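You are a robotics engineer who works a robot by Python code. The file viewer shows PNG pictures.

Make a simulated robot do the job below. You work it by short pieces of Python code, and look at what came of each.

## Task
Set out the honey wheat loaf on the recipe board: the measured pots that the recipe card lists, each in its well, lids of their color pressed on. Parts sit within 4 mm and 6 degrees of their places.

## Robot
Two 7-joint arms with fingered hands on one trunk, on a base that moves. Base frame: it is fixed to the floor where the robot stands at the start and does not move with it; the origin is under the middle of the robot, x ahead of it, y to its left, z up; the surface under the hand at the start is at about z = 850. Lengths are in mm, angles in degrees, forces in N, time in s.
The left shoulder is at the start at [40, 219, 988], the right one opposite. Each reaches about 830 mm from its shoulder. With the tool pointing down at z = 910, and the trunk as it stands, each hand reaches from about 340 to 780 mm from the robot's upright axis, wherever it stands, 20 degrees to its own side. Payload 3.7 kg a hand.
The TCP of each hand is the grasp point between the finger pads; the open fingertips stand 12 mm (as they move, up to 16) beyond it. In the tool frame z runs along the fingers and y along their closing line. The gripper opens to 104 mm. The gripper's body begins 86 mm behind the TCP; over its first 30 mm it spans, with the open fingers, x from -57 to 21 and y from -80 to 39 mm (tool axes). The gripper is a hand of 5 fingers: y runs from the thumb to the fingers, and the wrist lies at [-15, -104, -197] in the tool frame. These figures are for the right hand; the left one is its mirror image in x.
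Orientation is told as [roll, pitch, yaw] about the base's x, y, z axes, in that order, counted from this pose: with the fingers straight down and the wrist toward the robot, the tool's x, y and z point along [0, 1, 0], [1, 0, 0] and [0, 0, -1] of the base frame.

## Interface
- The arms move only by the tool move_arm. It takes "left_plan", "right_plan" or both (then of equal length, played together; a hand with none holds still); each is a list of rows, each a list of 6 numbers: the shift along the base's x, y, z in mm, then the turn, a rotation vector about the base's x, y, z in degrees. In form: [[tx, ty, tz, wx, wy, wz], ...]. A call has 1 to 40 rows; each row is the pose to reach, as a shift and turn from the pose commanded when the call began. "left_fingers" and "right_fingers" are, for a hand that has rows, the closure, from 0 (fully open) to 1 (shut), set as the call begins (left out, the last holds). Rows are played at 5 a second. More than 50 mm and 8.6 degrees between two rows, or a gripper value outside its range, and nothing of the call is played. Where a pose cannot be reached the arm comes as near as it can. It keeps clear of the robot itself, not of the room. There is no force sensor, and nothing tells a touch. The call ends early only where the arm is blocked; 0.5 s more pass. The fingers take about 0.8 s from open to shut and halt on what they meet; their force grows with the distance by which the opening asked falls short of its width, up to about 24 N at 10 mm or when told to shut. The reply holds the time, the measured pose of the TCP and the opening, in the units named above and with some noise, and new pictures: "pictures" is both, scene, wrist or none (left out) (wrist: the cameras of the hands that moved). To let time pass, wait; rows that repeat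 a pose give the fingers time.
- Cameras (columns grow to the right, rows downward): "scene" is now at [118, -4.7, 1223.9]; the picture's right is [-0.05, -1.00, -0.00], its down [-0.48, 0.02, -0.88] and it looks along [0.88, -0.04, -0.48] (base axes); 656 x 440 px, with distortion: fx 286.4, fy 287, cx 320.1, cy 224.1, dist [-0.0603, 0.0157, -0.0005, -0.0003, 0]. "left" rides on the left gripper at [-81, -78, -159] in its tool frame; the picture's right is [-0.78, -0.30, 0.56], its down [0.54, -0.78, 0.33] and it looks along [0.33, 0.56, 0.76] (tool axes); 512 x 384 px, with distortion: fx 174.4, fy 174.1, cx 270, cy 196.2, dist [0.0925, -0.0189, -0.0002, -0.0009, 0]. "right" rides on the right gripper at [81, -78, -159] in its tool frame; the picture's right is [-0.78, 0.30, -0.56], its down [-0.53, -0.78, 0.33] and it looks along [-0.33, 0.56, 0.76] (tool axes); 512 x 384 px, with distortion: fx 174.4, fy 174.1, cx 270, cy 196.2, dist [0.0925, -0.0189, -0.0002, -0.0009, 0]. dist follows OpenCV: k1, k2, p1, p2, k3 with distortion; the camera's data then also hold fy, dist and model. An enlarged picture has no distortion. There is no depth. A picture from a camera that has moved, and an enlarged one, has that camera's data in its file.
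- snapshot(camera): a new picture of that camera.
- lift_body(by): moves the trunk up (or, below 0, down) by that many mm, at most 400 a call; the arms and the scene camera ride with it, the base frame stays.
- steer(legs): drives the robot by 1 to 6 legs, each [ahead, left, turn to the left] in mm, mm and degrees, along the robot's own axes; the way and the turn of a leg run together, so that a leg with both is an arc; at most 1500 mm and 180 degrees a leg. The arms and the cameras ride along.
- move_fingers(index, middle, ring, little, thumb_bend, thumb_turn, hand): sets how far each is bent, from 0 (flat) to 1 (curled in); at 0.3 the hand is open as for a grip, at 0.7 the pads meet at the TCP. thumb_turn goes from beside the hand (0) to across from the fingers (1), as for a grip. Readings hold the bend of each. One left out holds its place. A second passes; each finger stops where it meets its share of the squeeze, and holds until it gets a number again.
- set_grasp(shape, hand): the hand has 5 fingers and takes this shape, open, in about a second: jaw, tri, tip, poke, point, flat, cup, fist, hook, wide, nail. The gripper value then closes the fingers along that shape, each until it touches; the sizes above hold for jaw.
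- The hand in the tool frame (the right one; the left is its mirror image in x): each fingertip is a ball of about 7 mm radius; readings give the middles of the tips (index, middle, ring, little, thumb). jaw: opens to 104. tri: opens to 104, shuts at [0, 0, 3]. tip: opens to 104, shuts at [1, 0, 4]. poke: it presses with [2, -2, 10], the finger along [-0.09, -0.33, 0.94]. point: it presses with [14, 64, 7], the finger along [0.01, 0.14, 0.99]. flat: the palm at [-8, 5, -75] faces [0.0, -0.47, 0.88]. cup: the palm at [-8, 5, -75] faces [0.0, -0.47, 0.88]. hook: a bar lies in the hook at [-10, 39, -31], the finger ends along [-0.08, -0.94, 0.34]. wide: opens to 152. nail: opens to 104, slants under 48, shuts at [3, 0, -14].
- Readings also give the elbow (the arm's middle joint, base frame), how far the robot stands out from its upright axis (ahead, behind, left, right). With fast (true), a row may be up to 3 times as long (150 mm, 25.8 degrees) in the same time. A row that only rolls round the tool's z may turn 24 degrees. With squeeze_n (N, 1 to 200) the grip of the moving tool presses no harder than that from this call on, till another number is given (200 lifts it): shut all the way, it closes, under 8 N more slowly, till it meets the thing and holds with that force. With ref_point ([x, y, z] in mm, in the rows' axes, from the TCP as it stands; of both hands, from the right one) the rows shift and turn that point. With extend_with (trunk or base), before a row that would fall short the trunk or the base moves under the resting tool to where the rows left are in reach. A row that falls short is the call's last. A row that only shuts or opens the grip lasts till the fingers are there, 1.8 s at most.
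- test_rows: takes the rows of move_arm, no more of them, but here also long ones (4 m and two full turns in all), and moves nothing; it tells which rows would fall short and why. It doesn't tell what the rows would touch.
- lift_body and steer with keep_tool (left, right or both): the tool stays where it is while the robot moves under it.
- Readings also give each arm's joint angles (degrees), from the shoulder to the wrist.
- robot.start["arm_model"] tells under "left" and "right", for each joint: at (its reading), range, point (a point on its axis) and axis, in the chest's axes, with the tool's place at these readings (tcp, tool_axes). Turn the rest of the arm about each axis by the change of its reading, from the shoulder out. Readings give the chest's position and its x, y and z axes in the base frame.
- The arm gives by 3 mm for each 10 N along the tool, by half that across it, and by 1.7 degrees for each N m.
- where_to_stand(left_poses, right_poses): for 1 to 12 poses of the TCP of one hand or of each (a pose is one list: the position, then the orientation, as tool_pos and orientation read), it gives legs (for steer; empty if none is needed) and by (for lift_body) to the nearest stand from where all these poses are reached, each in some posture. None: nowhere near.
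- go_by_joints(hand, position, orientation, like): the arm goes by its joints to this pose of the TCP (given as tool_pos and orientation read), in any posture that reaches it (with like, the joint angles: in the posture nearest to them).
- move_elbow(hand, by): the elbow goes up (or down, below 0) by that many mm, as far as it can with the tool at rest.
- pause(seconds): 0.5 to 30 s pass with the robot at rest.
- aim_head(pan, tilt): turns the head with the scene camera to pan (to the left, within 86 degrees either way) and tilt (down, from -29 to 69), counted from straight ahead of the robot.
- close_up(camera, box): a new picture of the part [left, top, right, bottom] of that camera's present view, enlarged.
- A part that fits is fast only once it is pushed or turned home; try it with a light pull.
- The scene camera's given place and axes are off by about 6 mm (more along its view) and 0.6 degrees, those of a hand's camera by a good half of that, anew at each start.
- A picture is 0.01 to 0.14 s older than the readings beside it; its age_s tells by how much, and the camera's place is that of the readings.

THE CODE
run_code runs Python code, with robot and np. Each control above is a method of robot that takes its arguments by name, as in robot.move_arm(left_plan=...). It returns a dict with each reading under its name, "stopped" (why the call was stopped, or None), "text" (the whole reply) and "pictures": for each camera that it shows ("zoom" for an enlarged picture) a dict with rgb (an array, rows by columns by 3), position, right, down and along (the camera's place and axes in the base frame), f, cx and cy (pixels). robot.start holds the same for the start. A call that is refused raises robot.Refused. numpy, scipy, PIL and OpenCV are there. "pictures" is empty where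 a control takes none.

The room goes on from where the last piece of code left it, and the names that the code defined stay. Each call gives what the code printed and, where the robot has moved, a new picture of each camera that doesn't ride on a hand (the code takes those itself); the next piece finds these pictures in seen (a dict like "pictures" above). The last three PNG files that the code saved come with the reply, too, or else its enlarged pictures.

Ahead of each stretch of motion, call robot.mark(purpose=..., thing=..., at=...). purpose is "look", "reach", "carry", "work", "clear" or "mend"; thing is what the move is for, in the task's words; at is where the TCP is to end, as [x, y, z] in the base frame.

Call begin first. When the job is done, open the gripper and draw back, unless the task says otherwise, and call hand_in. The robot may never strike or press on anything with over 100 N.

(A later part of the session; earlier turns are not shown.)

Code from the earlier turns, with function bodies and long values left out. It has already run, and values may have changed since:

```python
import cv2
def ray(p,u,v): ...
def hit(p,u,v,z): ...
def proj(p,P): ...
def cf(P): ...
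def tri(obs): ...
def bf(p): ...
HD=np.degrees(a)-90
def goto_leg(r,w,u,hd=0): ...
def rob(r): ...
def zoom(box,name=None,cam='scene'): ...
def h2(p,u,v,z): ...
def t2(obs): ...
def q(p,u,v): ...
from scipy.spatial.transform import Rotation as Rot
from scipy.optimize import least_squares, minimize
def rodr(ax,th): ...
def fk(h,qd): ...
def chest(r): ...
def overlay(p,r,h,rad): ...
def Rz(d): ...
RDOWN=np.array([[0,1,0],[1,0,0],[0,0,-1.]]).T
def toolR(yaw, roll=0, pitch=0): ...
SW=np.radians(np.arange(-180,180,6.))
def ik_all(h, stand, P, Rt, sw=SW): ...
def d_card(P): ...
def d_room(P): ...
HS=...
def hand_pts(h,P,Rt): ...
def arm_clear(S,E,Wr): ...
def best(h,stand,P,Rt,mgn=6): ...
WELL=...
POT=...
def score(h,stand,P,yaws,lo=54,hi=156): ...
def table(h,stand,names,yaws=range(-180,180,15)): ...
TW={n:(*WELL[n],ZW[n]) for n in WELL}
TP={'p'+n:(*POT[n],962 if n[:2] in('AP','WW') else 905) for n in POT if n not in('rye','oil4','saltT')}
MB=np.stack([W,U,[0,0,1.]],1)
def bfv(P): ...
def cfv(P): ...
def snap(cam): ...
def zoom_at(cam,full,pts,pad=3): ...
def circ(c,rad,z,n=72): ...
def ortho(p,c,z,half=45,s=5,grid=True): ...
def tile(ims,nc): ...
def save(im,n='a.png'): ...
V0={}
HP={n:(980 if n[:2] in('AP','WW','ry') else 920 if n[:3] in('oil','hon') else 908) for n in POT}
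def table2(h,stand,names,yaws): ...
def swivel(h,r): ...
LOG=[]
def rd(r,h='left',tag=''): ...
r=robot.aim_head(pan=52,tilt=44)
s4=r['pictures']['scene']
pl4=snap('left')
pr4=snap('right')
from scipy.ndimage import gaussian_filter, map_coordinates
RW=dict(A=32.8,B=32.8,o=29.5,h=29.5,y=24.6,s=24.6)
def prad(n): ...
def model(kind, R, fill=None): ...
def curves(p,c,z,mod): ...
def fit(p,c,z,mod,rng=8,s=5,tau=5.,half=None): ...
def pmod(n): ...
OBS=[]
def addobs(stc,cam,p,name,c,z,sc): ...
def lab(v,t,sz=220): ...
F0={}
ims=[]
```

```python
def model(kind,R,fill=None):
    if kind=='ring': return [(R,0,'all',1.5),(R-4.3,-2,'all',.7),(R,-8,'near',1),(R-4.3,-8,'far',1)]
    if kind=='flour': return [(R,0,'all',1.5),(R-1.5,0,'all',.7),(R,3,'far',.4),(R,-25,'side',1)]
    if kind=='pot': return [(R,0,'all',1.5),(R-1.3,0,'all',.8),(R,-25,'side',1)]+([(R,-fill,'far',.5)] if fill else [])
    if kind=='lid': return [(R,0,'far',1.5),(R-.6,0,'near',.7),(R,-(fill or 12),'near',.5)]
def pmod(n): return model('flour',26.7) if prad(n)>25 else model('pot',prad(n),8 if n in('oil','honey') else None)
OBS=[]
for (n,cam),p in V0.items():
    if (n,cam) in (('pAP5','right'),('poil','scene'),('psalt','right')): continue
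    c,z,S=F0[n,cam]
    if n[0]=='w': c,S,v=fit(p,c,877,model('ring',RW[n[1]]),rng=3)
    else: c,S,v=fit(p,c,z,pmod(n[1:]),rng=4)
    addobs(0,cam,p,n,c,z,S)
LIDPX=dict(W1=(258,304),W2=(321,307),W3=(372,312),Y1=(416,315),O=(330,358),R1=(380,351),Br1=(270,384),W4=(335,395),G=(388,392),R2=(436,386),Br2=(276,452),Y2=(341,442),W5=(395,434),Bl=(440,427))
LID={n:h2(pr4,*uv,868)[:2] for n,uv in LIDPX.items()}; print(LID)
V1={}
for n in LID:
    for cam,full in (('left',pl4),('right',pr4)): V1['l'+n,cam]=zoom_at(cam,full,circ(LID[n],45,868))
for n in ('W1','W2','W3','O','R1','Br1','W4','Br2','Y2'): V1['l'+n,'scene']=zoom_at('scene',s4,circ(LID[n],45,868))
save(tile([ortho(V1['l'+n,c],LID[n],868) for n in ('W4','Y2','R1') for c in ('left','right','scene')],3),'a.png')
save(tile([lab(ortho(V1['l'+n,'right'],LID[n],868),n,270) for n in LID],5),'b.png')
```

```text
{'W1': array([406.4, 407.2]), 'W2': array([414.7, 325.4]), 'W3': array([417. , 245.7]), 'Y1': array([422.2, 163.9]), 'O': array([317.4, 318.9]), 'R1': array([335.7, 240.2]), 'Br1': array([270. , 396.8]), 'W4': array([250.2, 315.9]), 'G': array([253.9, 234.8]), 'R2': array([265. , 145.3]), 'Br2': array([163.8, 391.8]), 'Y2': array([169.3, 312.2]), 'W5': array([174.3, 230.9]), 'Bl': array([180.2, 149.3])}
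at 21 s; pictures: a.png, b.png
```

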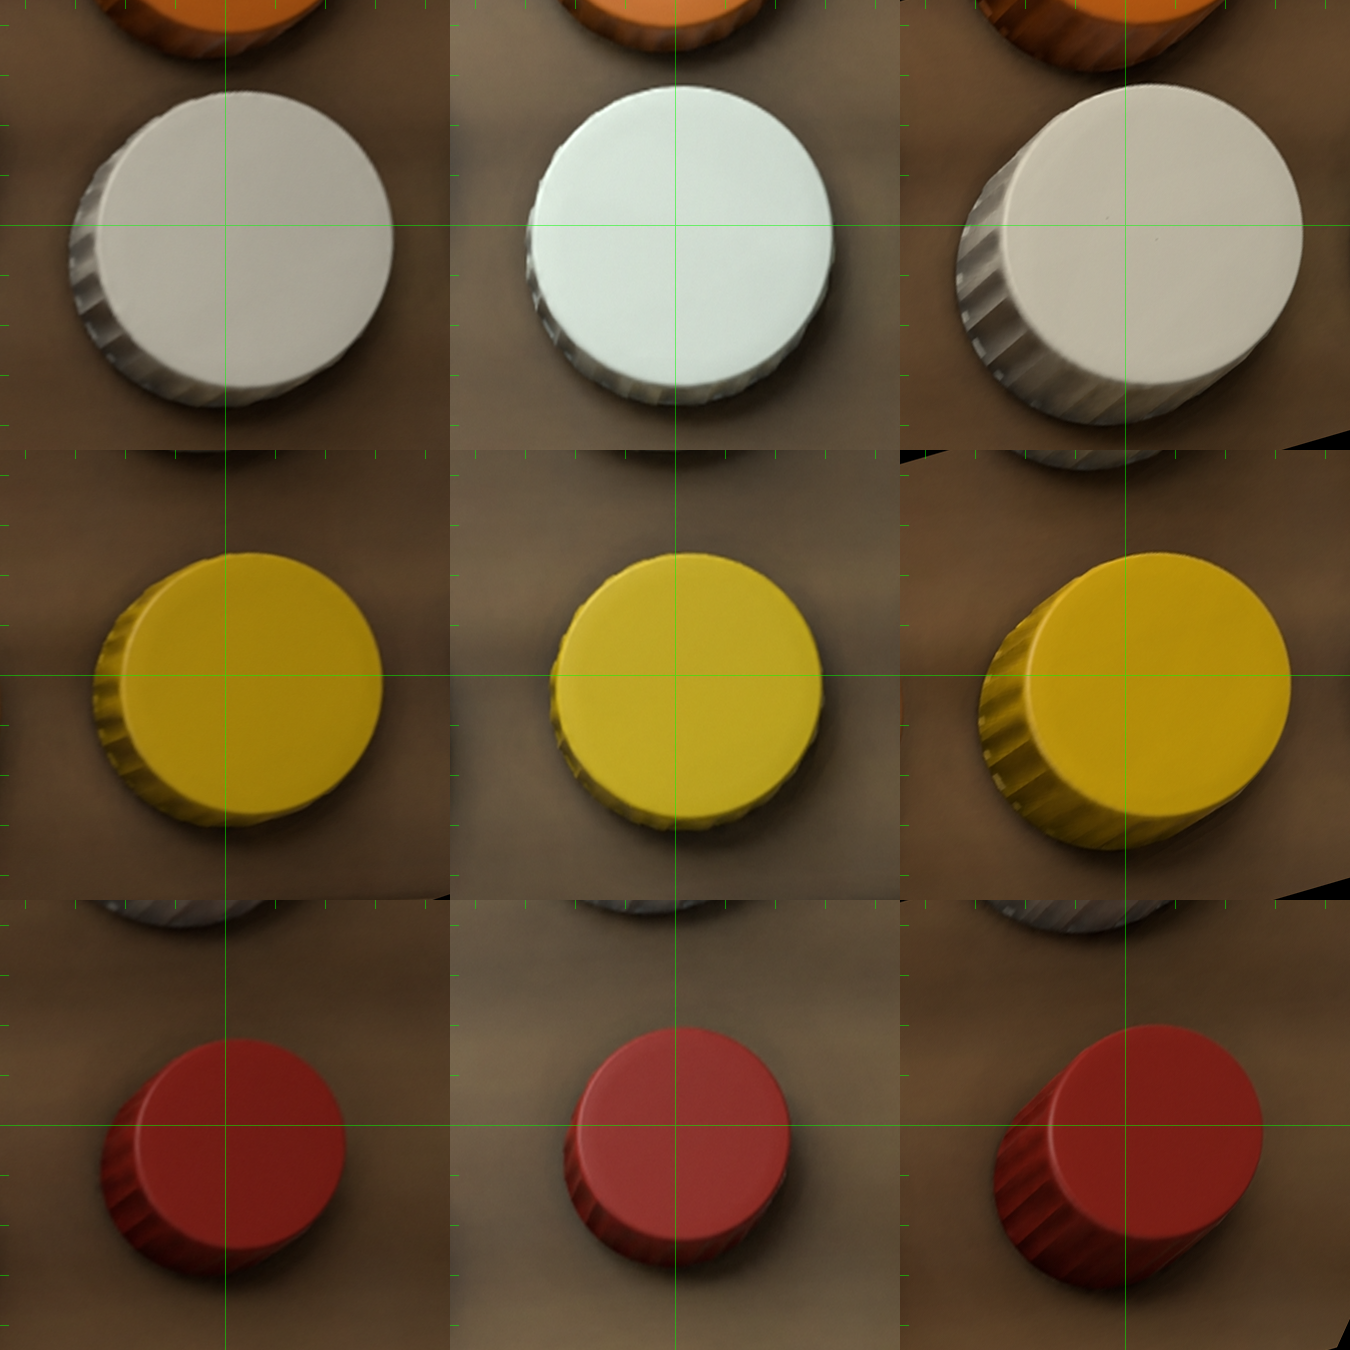

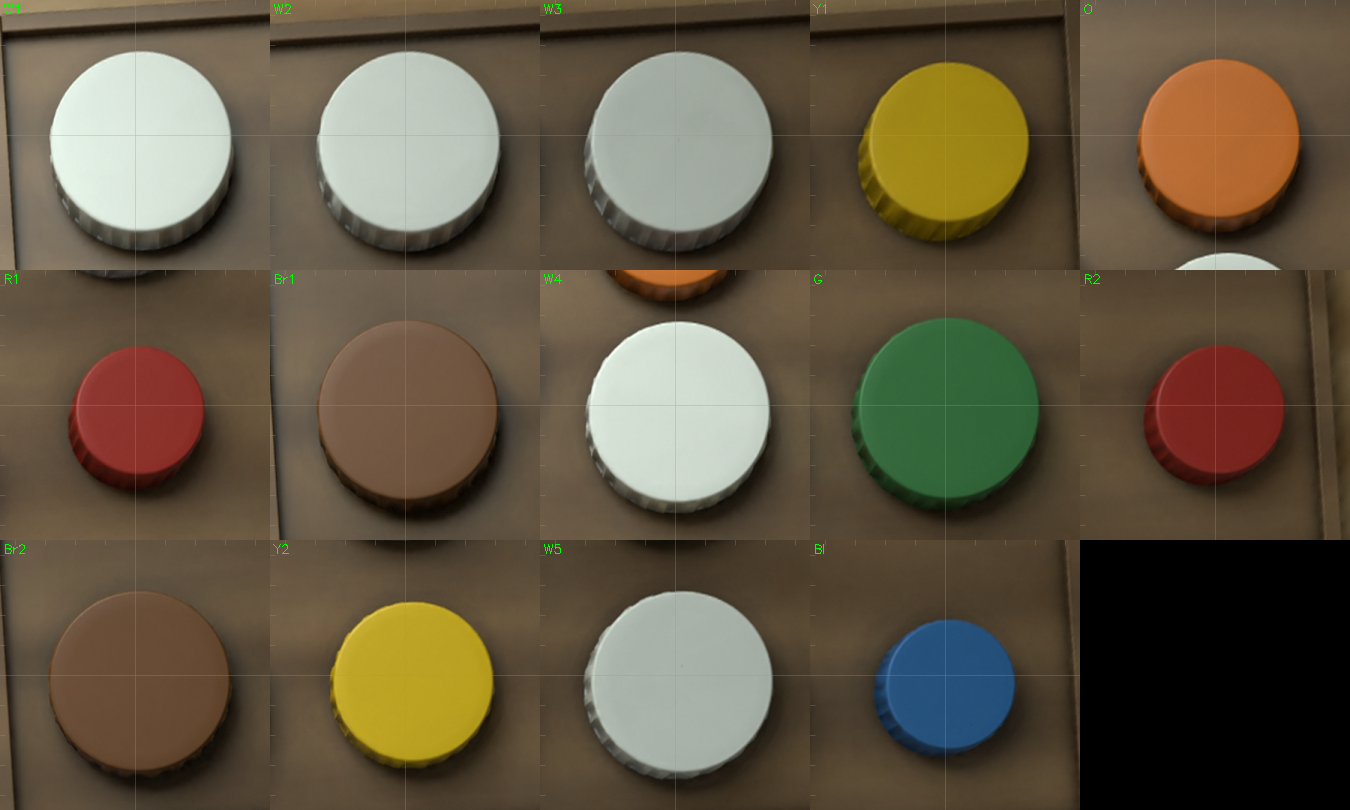

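```python
def lrad(n): return 21.3 if n in('R1','R2','Bl') else 26.5 if n in('Y1','Y2','O') else 30.
ims=[]
for (n,cam),p in V1.items():
    c,S,v=fit(p,LID[n[1:]],868,model('lid',lrad(n[1:]),11),rng=9); addobs(1,cam,p,n,c,868,S)
for cam,full,names in (('left',pl4,['wA5','wA4','wA3','woil','whoney','poil','pAP3','prye']),('right',pr4,['wA5','whoney']),('scene',s4,['wA1','wA2','wA3','wA4','wA5','phoney','pAP3'])):
    for n in names:
        c0,z,mod=(WELL[n[1:]],877,model('ring',RW[n[1]])) if n[0]=='w' else (POT[n[1:]],HP[n[1:]],pmod(n[1:]))
        p=zoom_at(cam,full,circ(c0,50,z)); c,S,v=fit(p,c0,z,mod,rng=14); addobs(1,cam,p,n,c,z,S); ims.append(lab(v,'%s %s %.2f'%(n,cam[0],S)))
save(tile(ims,6),'a.png')
def zcls(n):
    if n[0]=='w': return 'ring'
    if n[0]=='l': return 'lid'
    if n[0]=='q': return 'q'+n[1:2].replace('B','A').replace('h','o').replace('y','s')
    return 'flour' if prad(n[1:])>25 else 'mid' if prad(n[1:])>20 else 'small'
CAL={c:np.zeros(6) for c in('left','right','scene')}
def corr(p,cam,cal=None):
    x=CAL[cam] if cal is None else cal; Rm=np.stack([p['right'],p['down'],p['along']],1); uu,_,vv=np.linalg.svd(Rm); Rm=uu@vv
    R2=Rm@Rot.from_rotvec(np.radians(x[3:])).as_matrix(); p2=dict(p); p2['position']=np.array(p['position'])+Rm@x[:3]; p2['right'],p2['down'],p2['along']=R2.T; return p2
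def BA(ref,obs=None,verbose=True):
    global MAP,ZC,CAL,STO
    obs=obs or OBS; names=sorted({o['name'] for o in obs}); cls=sorted({zcls(n) for n in names}); sts=sorted({o['st'] for o in obs}-{ref}); cams=['left','right','scene']
    key=[(o['cam'],)+tuple(np.round(o['p']['position'],2))+tuple(o['p']['along']) for o in obs]; views=sorted(set(key)); vi=np.array([views.index(k) for k in key])
    ni=np.array([names.index(o['name']) for o in obs]); zi=np.array([cls.index(zcls(o['name'])) for o in obs]); ci=np.array([cams.index(o['cam']) for o in obs]); si=np.array([sts.index(o['st']) if o['st']!=ref else len(sts) for o in obs])
    Cp=np.array([cfv(o['p']['position']) for o in obs]); Rm=np.array([MB.T@np.stack([corr(o['p'],o['cam'],np.zeros(6))[k] for k in('right','down','along')],1) for o in obs])
    dc=np.array([[(o['uv'][0]-o['p']['cx'])/o['p']['f'],(o['uv'][1]-o['p']['cy'])/o['p']['f'],1] for o in obs]); dc/=np.linalg.norm(dc,axis=1)[:,None]
    z0=dict(ring=877,lid=868,flour=980,mid=922,small=910,qA=997,qo=940,qs=927); x0=[]
    for n in names:
        o=[o for o in obs if o['name']==n][-1]; x0+=list(cfv(hit(o['p'],*o['uv'],z0[zcls(n)]))[:2])
    nN,nC,nS,nV=len(names),len(cls),len(sts),len(views); x0=np.r_[x0,[z0[c] for c in cls],np.zeros(18+3*nS+6*nV)]
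    def un(x): 
        k=np.cumsum([2*nN,nC,18,3*nS]); A=np.split(x,k); return A[0].reshape(-1,2),A[1],A[2].reshape(3,6),np.r_[A[3].reshape(-1,3),np.zeros((1,3))],A[4].reshape(-1,6)
    def res(x,raw=False):
        XY,ZZ,cal,so,vw=un(x); cv=cal[ci]+vw[vi]; P=np.c_[XY[ni],ZZ[zi]]; s_=so[si]; th=np.radians(s_[:,2])
        P=P+np.c_[s_[:,0]-th*(P[:,1]-800),s_[:,1]+th*(P[:,0]-300),np.zeros(len(P))]
        C=Cp+np.einsum('nij,nj->ni',Rm,cv[:,:3]); d=np.einsum('nij,nj->ni',Rm,Rot.from_rotvec(np.radians(cv[:,3:])).apply(dc))
        e=(C+d*((P[:,2]-C[:,2])/d[:,2])[:,None]-P)[:,:2]
        if raw: return e
        sg=.15+np.linalg.norm(P-C,axis=1)*.0005; e=e/sg[:,None]; e=np.sign(e)*np.sqrt(2*(np.sqrt(1+e**2)-1))
        return np.r_[e.ravel(),(cal/np.array([[2.5]*3+[.3]*3]*2+[[4,4,6]+[.5]*3])).ravel(),(so[:-1]/[6,6,.5]).ravel(),(vw/([.35]*3+[.07]*3)).ravel(),(ZZ-x0[2*nN:2*nN+nC])/15]
    S=least_squares(res,x0,method='lm'); XY,ZZ,cal,so,vw=un(S.x); cov=np.linalg.inv(S.jac.T@S.jac); sd=un(np.sqrt(np.diag(cov)))
    MAP=dict(zip(names,XY)); ZC=dict(zip(cls,ZZ)); CAL=dict(zip(cams,cal)); STO=dict(zip(sts,so)); e=res(S.x,True)
    if verbose:
        with np.printoptions(precision=2):
            print('z',{k:(round(float(v),1),round(float(s_),1)) for (k,v),s_ in zip(ZC.items(),sd[1])}); 
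            for i,c in enumerate(cams): print(c,cal[i],sd[2][i])
            print('stance',STO,'rms',np.sqrt((e**2).mean()).round(2),'sd xy',sd[0].mean(0)); print('bad',[(o['name'],o['cam'],o['st'],ee) for o,ee in zip(obs,e) if np.hypot(*ee)>1.5])
BA(1); print({k:v.round(1).tolist() for k,v in MAP.items()})
```

```text
z {'flour': (977.3, 2.9), 'lid': (875.7, 3.6), 'mid': (923.7, 3.2), 'ring': (889.1, 3.4), 'small': (910.9, 3.3)}
left [ 0.35  1.82 -3.76  0.17 -0.22 -0.1 ] [1.5  1.53 1.54 0.13 0.14 0.14]
right [ 0.69  0.14  4.03 -0.   -0.24 -0.01] [1.87 1.77 1.71 0.18 0.13 0.15]
scene [ 8.06  0.79  3.03  0.04 -0.17  0.02] [1.29 1.74 1.6  0.11 0.14 0.14]
stance {0: array([-0.  ,  2.84, -0.01])} rms 1.13 sd xy [3.34 2.77]
bad [('lW1', 'scene', 1, array([-6.55, 12.49])), ('poil', 'left', 1, array([-4.88, -6.72]))]
{'lBl': [175.6, 151.8], 'lBr1': [265.2, 395.5], 'lBr2': [160.5, 390.0], 'lG': [250.0, 236.1], 'lO': [312.1, 318.1], 'lR1': [329.5, 241.0], 'lR2': [260.3, 148.0], 'lW1': [398.3, 405.1], 'lW2': [406.7, 324.8], 'lW3': [408.8, 246.0], 'lW4': [244.9, 315.6], 'lW5': [170.7, 231.3], 'lY1': [413.9, 166.6], 'lY2': [165.5, 310.5], 'pAP1': [171.1, 1123.7], 'pAP2': [251.7, 1079.7], 'pAP3': [341.8, 1074.8], 'pAP4': [320.7, 1176.7], 'pAP5': [307.9, 1264.3], 'pWW1': [219.6, 1268.6], 'pWW2': [382.0, 1301.3], 'phoney': [158.8, 1023.4], 'poil': [418.1, 1084.4], 'poil4': [232.8, 1197.3], 'prye': [391.5, 1214.0], 'psalt': [132.1, 1201.1], 'psaltT': [144.9, 1267.6], 'pyeast': [407.8, 1151.1], 'wA1': [461.3, 897.1], 'wA2': [461.7, 821.6], 'wA3': [462.1, 746.1], 'wA4': [462.5, 670.9], 'wA5': [463.0, 595.4], 'wB1': [368.1, 896.6], 'wB2': [368.6, 821.1], 'whoney': [369.6, 611.9], 'woil': [369.1, 706.2], 'wsalt': [284.0, 670.2], 'wyeast': [283.3, 821.0]}
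at 21 s; pictures: a.png
```

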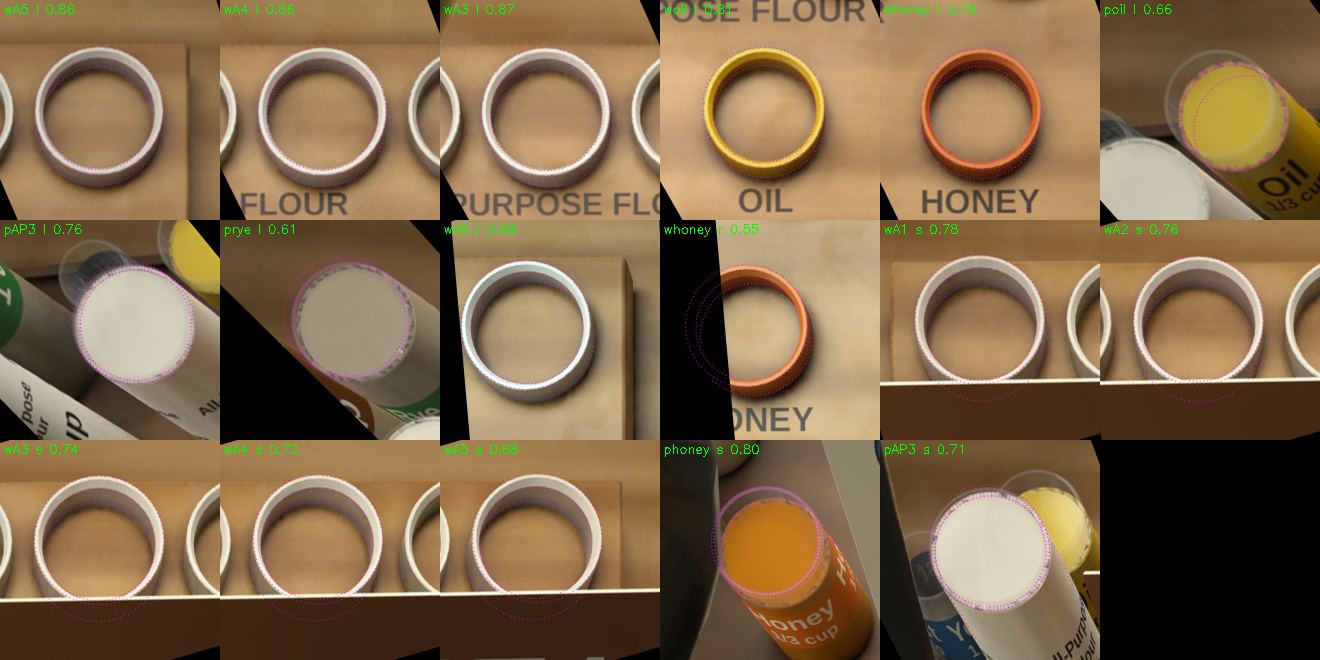

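```python
OBS=[o for o in OBS if not((o['name'],o['cam'],o['st']) in (('lW1','scene',1),('poil','left',1)))]; BA(1)
def meas(r,h):
    o=r[h+'_orientation']; Rb=Rot.from_euler('xyz',o,degrees=True).as_matrix()@RDOWN
    return cfv(r[h+'_tool_pos']),MB.T@Rb
CMD={h:meas(r,h) for h in('left','right')}
def path(P0,R0,wps,v=220,acc=500,wv=38,rad=60,vend=None):
    # wps: (P,R); corners rounded; returns poses at 5 Hz
    Ps=[np.array(P0,float)]+[np.array(w_[0],float) for w_ in wps]; Rs=[R0]+[w_[1] for w_ in wps]
    rv=[np.zeros(3)]
    for i in range(1,len(Rs)):
        x=Rot.from_matrix(Rs[i]@R0.T).as_rotvec(degrees=True); nx=np.linalg.norm(x)
        if nx>1 and np.linalg.norm(x*(1-360/nx)-rv[-1])<np.linalg.norm(x-rv[-1]): x=x*(1-360/nx)
        rv.append(x)
    k=v/wv; X=np.c_[np.array(Ps),np.array(rv)*k]; nrm=lambda d:np.maximum(np.linalg.norm(d[...,:3],axis=-1),np.linalg.norm(d[...,3:],axis=-1))
    pts=[X[0]]
    for i in range(1,len(X)-1):
        l0,l1=nrm(X[i]-X[i-1]),nrm(X[i+1]-X[i]); rr=wps[i-1][2] if len(wps[i-1])>2 else rad
        if min(l0,l1)<1e-6: continue
        A=X[i]+(X[i-1]-X[i])*min(rr/l0,.5 if i>1 else 1);B=X[i]+(X[i+1]-X[i])*min(rr/l1,.5 if i<len(X)-2 else 1)
        for t in np.linspace(0,1,15): pts.append((1-t)**2*A+2*t*(1-t)*X[i]+t*t*B)
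    pts.append(X[-1]); pts=np.array(pts); s=np.r_[0,np.cumsum(nrm(np.diff(pts,axis=0))+1e-9)]; L=s[-1]
    ss=np.linspace(0,L,400); vv=np.minimum(v,np.minimum(np.sqrt(2*acc*ss+100),np.sqrt(2*(vend or acc)*(L-ss)+100))); tt=np.r_[0,np.cumsum(np.diff(ss)/((vv[1:]+vv[:-1])/2))]
    n=max(1,int(np.ceil(tt[-1]*5))); si=np.interp(np.linspace(0,tt[-1],n+1)[1:],tt,ss)
    Y=np.stack([np.interp(si,s,pts[:,j]) for j in range(6)],1); Y[-1]=X[-1]
    return [(y[:3],Rot.from_rotvec(y[3:]/k,degrees=True).as_matrix()@R0) for y in Y]
def rows_of(h,poses):
    P0,R0=CMD[h]; return [[*(MB@(P-P0)).tolist(),*(MB@Rot.from_matrix(R@R0.T).as_rotvec(degrees=True)).tolist()] for P,R in poses]
def go(h,wps,fingers=None,tag='',test=False,pre=0,post=0,sq=None,**kw):
    global r
    poses=[CMD[h]]*pre+path(*CMD[h],wps,**kw); poses+= [poses[-1]]*post; rows=rows_of(h,poses)
    hc=min((d_room(hand_pts(h,P,R)[0])-HS[:,3]).min() for P,R in poses)
    t=robot.test_rows(**{h+'_plan':rows}); ok='every row is in reach' in t['text']
    if test or not ok or hc<5:
        print('rows',len(rows),'hand clr %.0f'%hc,t['text'].split('\n')[0]); 
        if test: return poses
        raise RuntimeError('not played')
    a_={h+'_plan':rows}
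    if fingers is not None: a_[h+'_fingers']=float(fingers)
    if sq: a_['squeeze_n']=sq
    r=robot.move_arm(**a_); CMD[h]=poses[-1]; rd(r,h,tag)
    if r['stopped']: CMD[h]=meas(r,h); print(r['text']); raise RuntimeError('stopped')
    return r
def mark(purpose,thing,P): robot.mark(purpose=purpose,thing=thing,at=bfv(P).round().tolist())
c=MAP['pAP2']
mark('reach','all-purpose flour pot',[*c,962])
r=robot.set_grasp(shape='tri',hand='left'); print(r['left_fingertips'],r['left_bend'],r['left_width'])
go('left',[([250,1000,1260],toolR(-60)),([c[0],c[1],1170],toolR(-75)),([c[0],c[1],1070],toolR(-75))],test=True);
pl=snap('left'); save(cv2.resize(pl['rgb'],None,fx=2,fy=2,interpolation=cv2.INTER_CUBIC),'a.png')
```

```text
z {'flour': (977.2, 2.9), 'lid': (875.9, 3.6), 'mid': (923.9, 3.2), 'ring': (888.7, 3.4), 'small': (910.7, 3.3)}
left [ 0.48  1.75 -3.55  0.19 -0.22 -0.12] [1.5  1.52 1.54 0.12 0.14 0.14]
right [ 0.65  0.03  4.08  0.   -0.2  -0.02] [1.87 1.77 1.71 0.18 0.13 0.15]
scene [ 8.13  0.01  2.96 -0.03 -0.16  0.01] [1.29 1.74 1.6  0.11 0.14 0.14]
stance {0: array([ 0.27,  2.82, -0.  ])} rms 0.22 sd xy [3.34 2.76]
bad []
[[-8.4, 57.9, 2.8], [9.0, 59.0, 3.8], [25.3, -6.5, -53.0], [37.5, -9.4, -57.5], [0.2, -58.8, 1.6]] [0.31, 0.3, 0.93, 0.93, 0.3, 0.97] 102.2
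rows 16 hand clr 83 every row is in reach
at 22 s; pictures: scene, a.png
```

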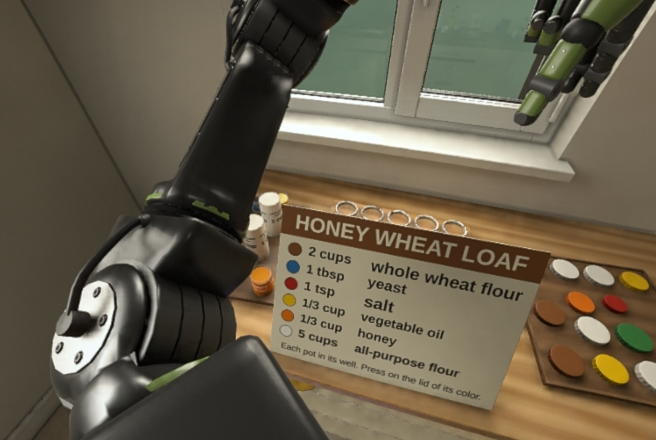

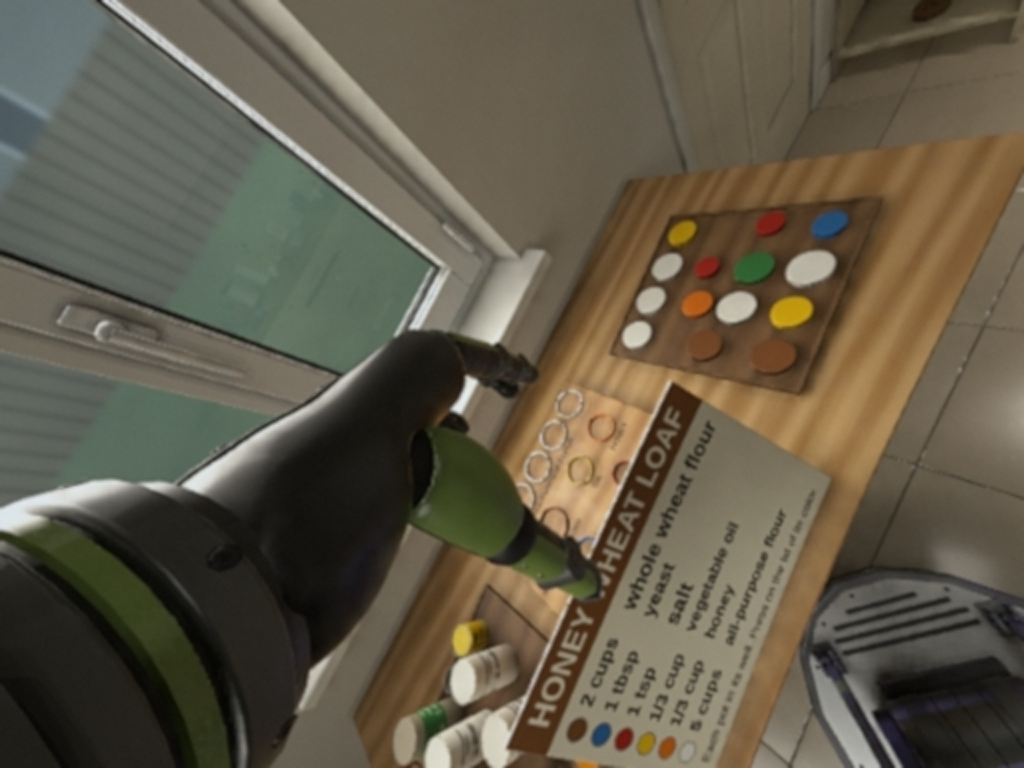

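```python
STAND=(*cfv(r['chest position'])[:2],rob(r)[2],1225)
def band(h,poses,sw0,step=2):
    out=[]
    for P,R in poses[::step]+[poses[-1]]:
        k=ik_all(h,STAND,P,R)
        if k is None: out.append('-'); continue
        ca=arm_clear(k['S'],k['E'],k['Wr']); g=np.round(np.degrees(SW[(ca>8)])); g=g[(g>=18)&(g<=160)]
        out.append('%d'%g.min() if len(g) else 'x')
    return ' '.join(out)
wp=[([250,1000,1260],toolR(-60)),([c[0],c[1],1170],toolR(-75)),([c[0],c[1],1060],toolR(-75))]
print(band('left',path(*CMD['left'],wp),77))
go('left',wp,fingers=0.2,tag='hover AP2'); print(r['left_fingertips'],r['left_bend'])
pl=snap('left'); save(cv2.resize(pl['rgb'],None,fx=2,fy=2,interpolation=cv2.INTER_CUBIC),'a.png')
```

```text
18 18 18 18 18 18 18 18 18
hover AP2 t 26.2 P [ 251.2 1078.6 1060.9] ori [  0.3   0.2 -75. ] wd 83.6 sw 73 clr 203 q [110 118 -92 101 114 -85 -54] cz 1224.2 
[[-8.1, 49.4, 4.0], [9.0, 48.3, 3.5], [25.1, -6.9, -55.1], [35.6, -7.8, -61.6], [-0.2, -50.5, 2.9]] [0.38, 0.38, 0.95, 0.96, 0.39, 0.98]
at 26 s; pictures: scene, a.png
```

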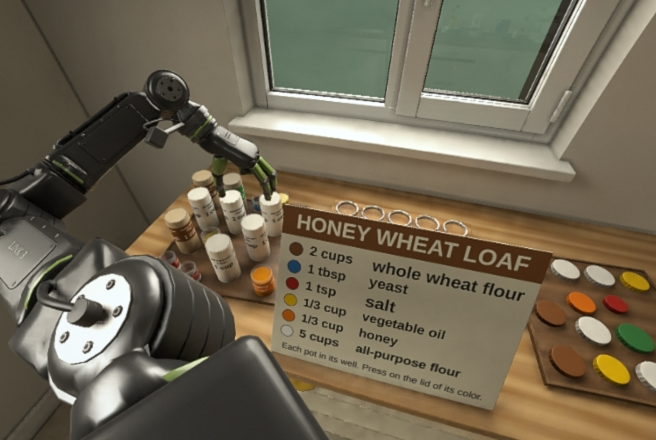

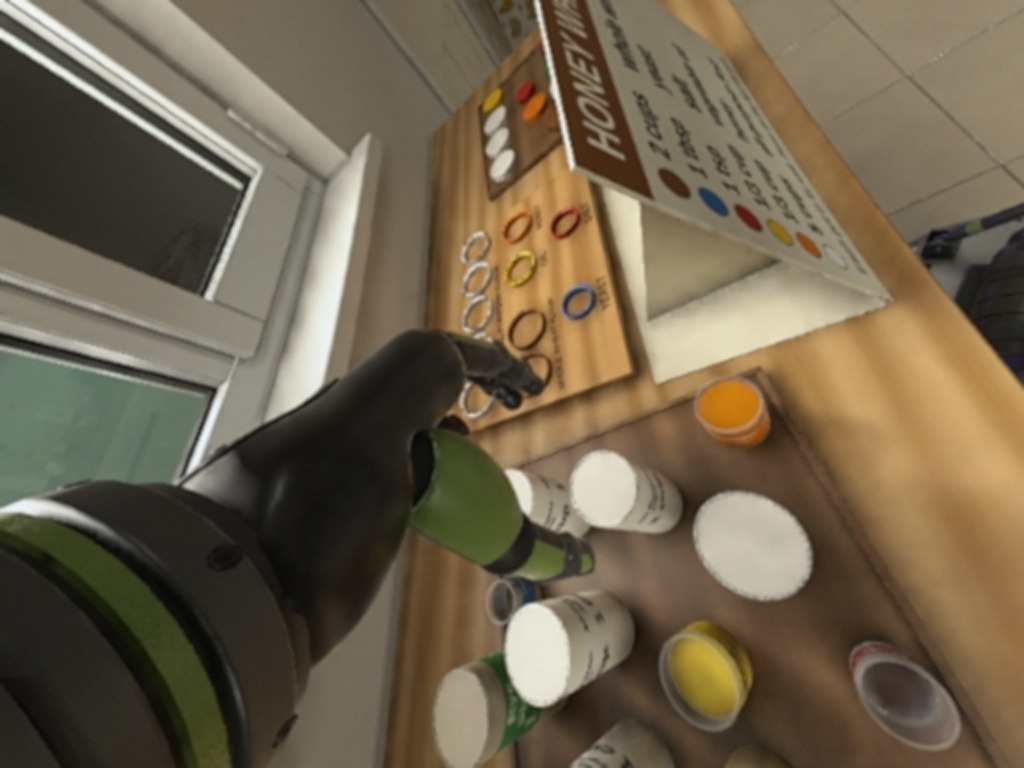

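```python
RW=dict(A=32.1,B=32.1,o=28.8,h=28.8,y=24.0,s=24.0); ST=1
def omod(n):
    if n[0]=='w': return model('ring',RW[n[1]])
    if n[0]=='l': return model('lid',lrad(n[1:])-.4,11)
    if n[0]=='q': return model('flour',26.7) if n[1] in 'AB' else model('pot',prad(n[1:]),8 if n[1:] in('oil','honey') else None)
    return pmod(n[1:])
def scaled(mod,d): return [(m[0]+d,)+tuple(m[1:]) for m in mod]
def observe(cam,names,rng=5,add=True,rad=False,minsc=.55,sz=220):
    full=corr(snap(cam),cam); ims=[]; out={}
    for n in names:
        c0,z,mod=MAP[n],ZC[zcls(n)],omod(n); R=mod[0][0]
        uv=proj(full,bfv([*c0,z]))[0]; H,Wd=full['rgb'].shape[:2]
        if not(5<uv[0]<Wd-5 and 5<uv[1]<H-5) or (bfv([*c0,z])-full['position'])@full['along']<30: print(n,'out of view'); continue
        p=zoom_at(cam,full,np.r_[circ(c0,R+rng+4,z),circ(c0,R+3,z-25)]); p2=corr(p,cam)
        c,S,v=fit(p2,c0,z,mod,rng=rng); t=''
        if rad:
            ds=np.arange(-1.2,1.3,.3); fs=[fit(p2,c,z,scaled(mod,d),rng=1.2) for d in ds]; i=int(np.argmax([f[1] for f in fs])); c,S,_=fs[i]; t=' R%.1f'%(R+ds[i]); v=fs[i][2]
        out[n]=c; ims.append(lab(v,'%s %s %.2f (%.1f,%.1f)'%(n,cam[0],S,*(c-c0))+t,sz))
        if add and S>minsc: OBS.append(dict(st=ST,cam=cam,p={k:v for k,v in p.items() if k!='rgb'},name=n,uv=proj(p2,bfv([*c,z]))[0],sc=S))
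    return ims,out
ims,_=observe('left',['pAP2','pAP1','pAP4','phoney','poil4','psalt','pyeast','prye','wB2','wyeast','woil','whoney','wsalt','wA3','wA4','wA5'],rng=7,rad=True)
ims2,_=observe('scene',['pAP2','pAP1','pWW1','pAP5','phoney','poil4','psalt','psaltT'],rad=True)
save(tile(ims+ims2,6))
```

```text
at 26 s; pictures: a.png
```

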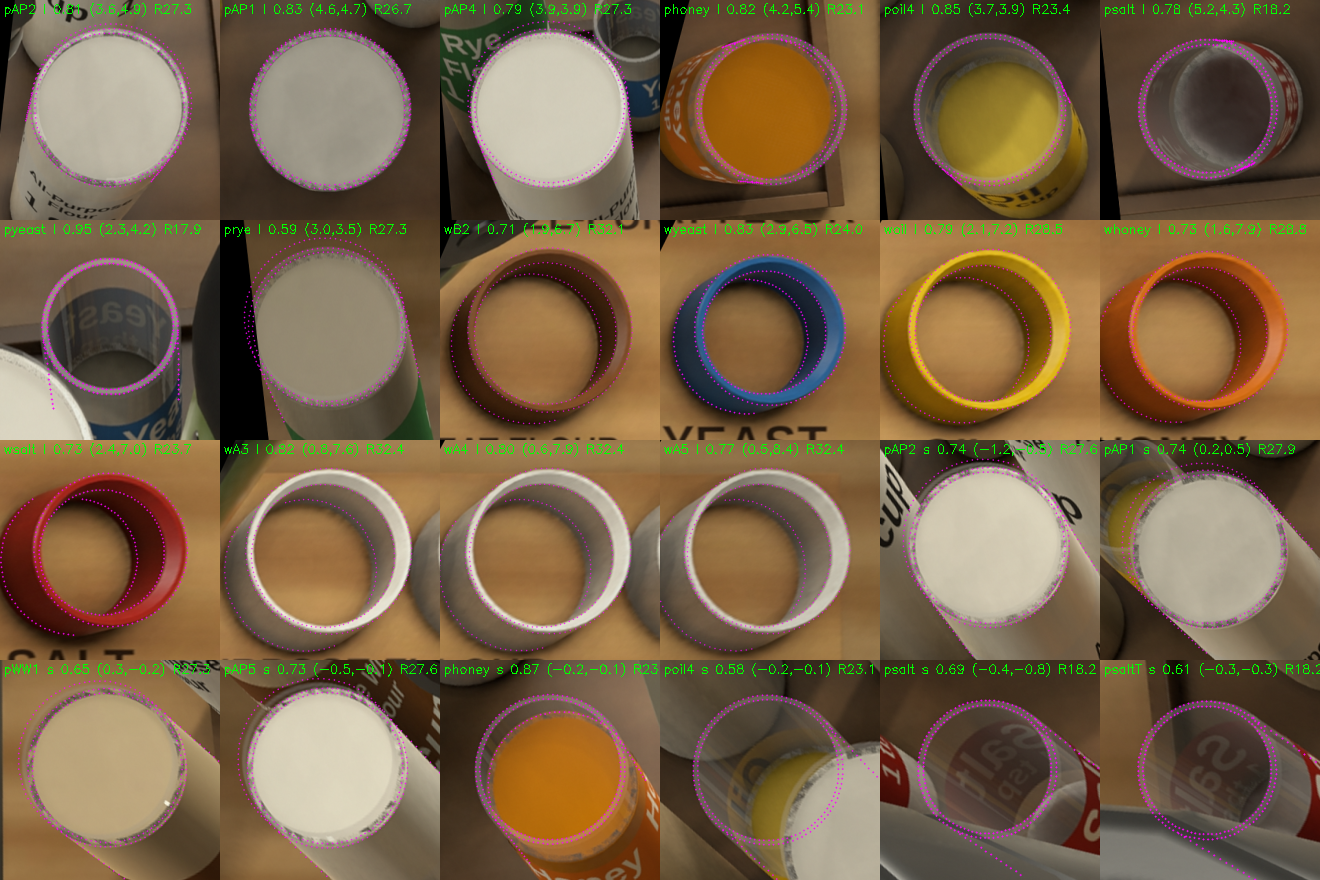

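```python
BA(1); print({k:v.round(1).tolist() for k,v in MAP.items() if k[0]!='l'})
full=corr(snap('left'),'left'); c=MAP['pAP2']
def draw(p,items,scale=2):
    im=cv2.resize(p['rgb'],None,fx=scale,fy=scale,interpolation=cv2.INTER_CUBIC)
    for P,col in items:
        for uv in (proj(p,bfv(P))+.5)*scale-.5:
            if np.all(np.abs(uv)<5000): cv2.circle(im,tuple(np.round(uv).astype(int)),1,col,-1)
    return im
ims=[]
for n in ('pAP2','phoney','pAP4','psalt'):
    c=MAP[n];R=omod(n)[0][0]; zt=ZC[zcls(n)]
    p=corr(zoom_at('left',full,np.r_[circ(c,35,zt),circ(c,35,855)]),'left')
    ims.append(draw(p,[(circ(c,R,zt),(255,0,255)),(circ(c,R,865),(255,0,0)),(circ(c,R,855),(0,255,0))],1.3))
save(tile(ims,2))
```

```text
z {'flour': (973.9, 1.8), 'lid': (871.4, 2.1), 'mid': (920.3, 1.9), 'ring': (884.5, 1.8), 'small': (906.3, 1.9)}
left [ 0.65 -0.65 -2.65  0.25 -0.29 -0.  ] [1.09 1.11 1.36 0.08 0.09 0.09]
right [ 2.83 -1.06  6.17 -0.04 -0.12  0.12] [1.5  1.36 1.4  0.13 0.1  0.1 ]
scene [ 8.29 -0.95  3.9  -0.03 -0.06  0.13] [1.17 1.56 1.49 0.09 0.09 0.1 ]
stance {0: array([-0.32,  0.3 ,  0.05])} rms 0.24 sd xy [1.26 1.11]
bad []
{'pAP1': [176.1, 1125.6], 'pAP2': [256.9, 1080.8], 'pAP3': [347.5, 1075.6], 'pAP4': [327.1, 1178.3], 'pAP5': [314.1, 1266.7], 'pWW1': [225.5, 1271.2], 'pWW2': [388.9, 1303.6], 'phoney': [163.1, 1024.5], 'poil': [424.8, 1085.3], 'poil4': [237.9, 1199.2], 'prye': [398.3, 1215.7], 'psalt': [137.4, 1203.6], 'psaltT': [150.3, 1270.9], 'pyeast': [414.9, 1152.5], 'wA1': [468.0, 896.1], 'wA2': [468.1, 820.1], 'wA3': [468.1, 744.0], 'wA4': [468.3, 668.1], 'wA5': [468.6, 591.8], 'wB1': [374.0, 896.0], 'wB2': [374.1, 820.0], 'whoney': [374.5, 608.7], 'woil': [374.3, 703.9], 'wsalt': [288.3, 667.7], 'wyeast': [288.1, 820.1]}
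at 26 s; pictures: a.png
```

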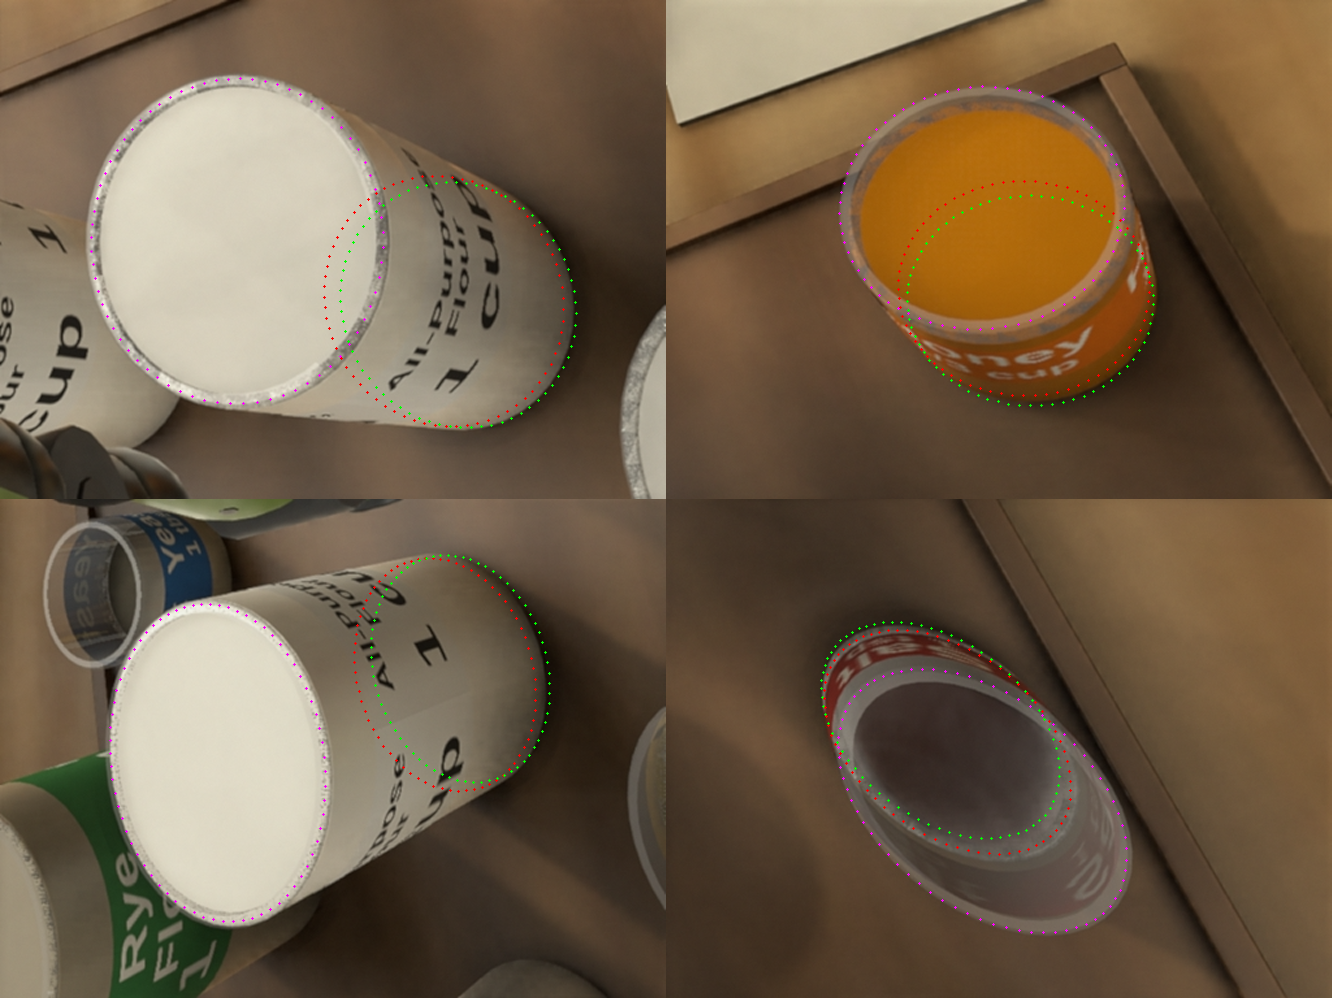

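```python
c=MAP['pAP2']
go('left',[([c[0],c[1],1010],toolR(-75)),([c[0],c[1],960],toolR(-75))],v=130,acc=350,tag='down',rad=20)
ims,o=observe('left',['pAP2','pAP1','phoney','poil4','wyeast','woil'],rng=4,rad=True,sz=330); save(tile(ims,3),'b.png')
pl=snap('left'); save(cv2.resize(pl['rgb'],None,fx=2,fy=2,interpolation=cv2.INTER_CUBIC),'a.png'); print(o)
```

```text
down t 27.8 P [ 254.6 1082.3  960.4] ori [  0.2   0.2 -75. ] wd 83.6 sw 85 clr 172 q [ 110  120 -110   98  112  -71  -65] cz 1224.2 
{'pAP2': array([ 257.7, 1082.3]), 'pAP1': array([ 176. , 1127.2]), 'phoney': array([ 163.3, 1027.7]), 'poil4': array([ 237.2, 1200.2]), 'wyeast': array([288.1, 823.1]), 'woil': array([374. , 707.4])}
at 28 s; pictures: scene, b.png, a.png
```

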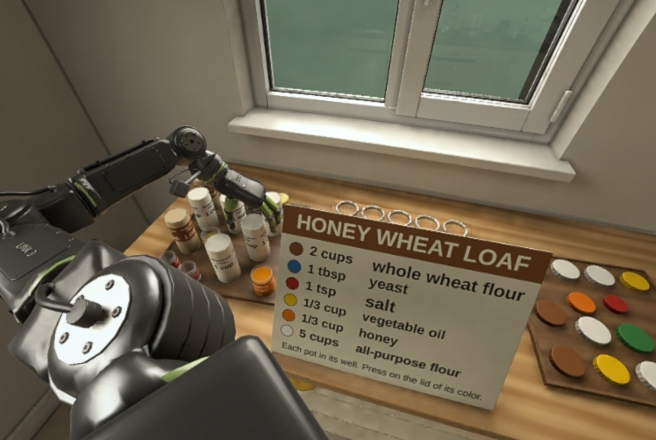

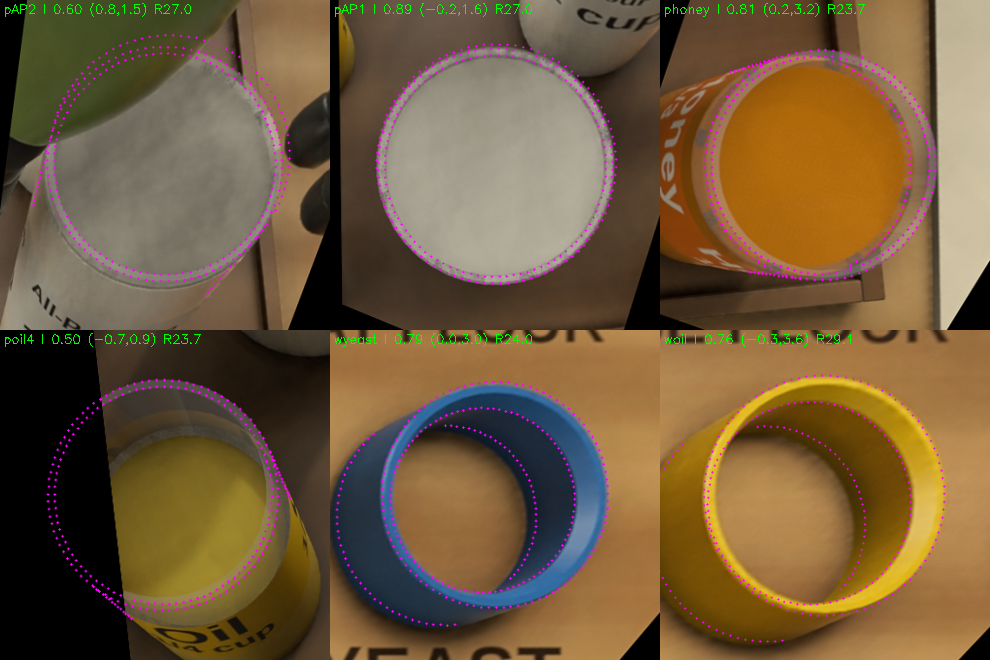

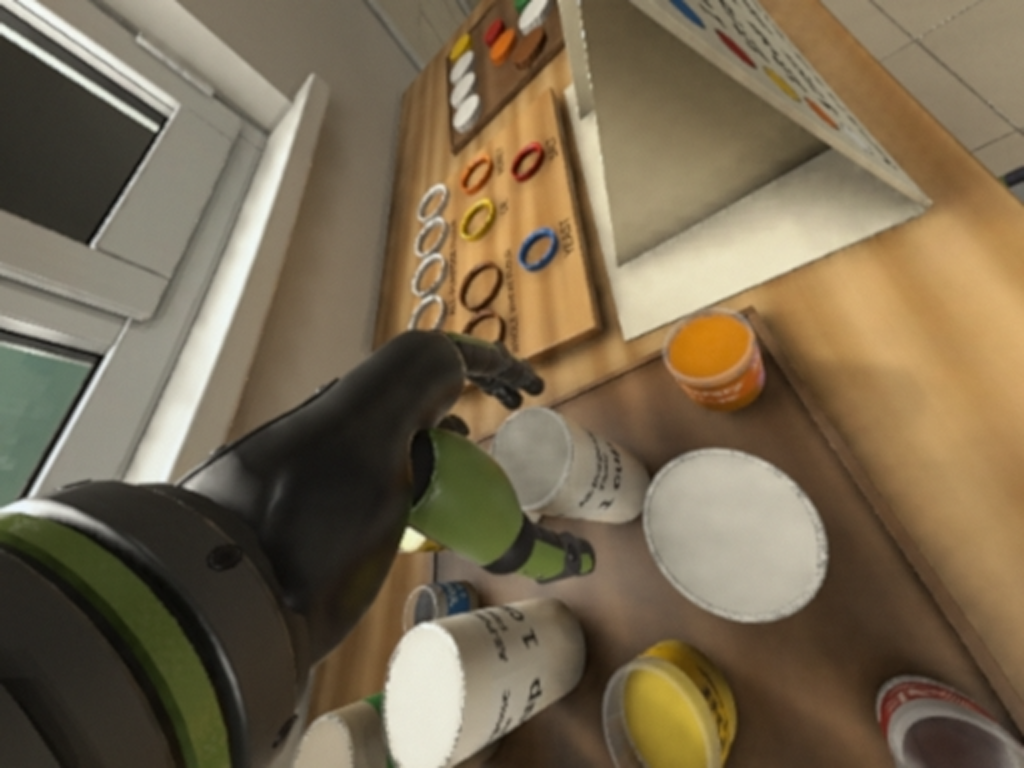

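```python
go('left',[(CMD['left'][0]+[2.5,0,0],toolR(-75))],fingers=1,sq=12,post=4,tag='grip'); print(r['left_fingertips'],r['left_bend'],r['right_tool_pos'])
def held_view(h,items,box=None,scale=1.5):
    full=corr(snap(h),h); P=np.concatenate([i[0] for i in items]); p=corr(zoom_at(h,full,P,pad=12),h); return draw(p,items,scale)
ims,o=observe('left',['pAP2','pAP1','phoney','wyeast'],rng=4,add=False,sz=330); save(tile(ims,4),'b.png'); print(o)
c=o['pAP2']; save(held_view('left',[(circ(c,27.2,977),(255,0,255)),(circ(c,27.2,857),(0,255,0))],scale=2))
```

```text
grip t 29.3 P [ 258.5 1081.6  961.9] ori [  0.3   0.2 -75. ] wd 51.0 sw 85 clr 173 q [ 110  119 -110   98  113  -71  -65] cz 1224.2 
[[-8.7, 32.1, 4.3], [8.7, 31.1, 4.4], [25.1, -6.9, -55.1], [35.6, -7.8, -61.6], [0.0, -33.8, 2.3]] [0.5, 0.51, 0.95, 0.96, 0.5, 1.0] [634.0, -8.7, 1358.5]
{'pAP2': array([ 257.4, 1081. ]), 'pAP1': array([ 175.2, 1126.4]), 'phoney': array([ 163. , 1024.6]), 'wyeast': array([289. , 818.8])}
at 29 s; pictures: scene, b.png, a.png
```

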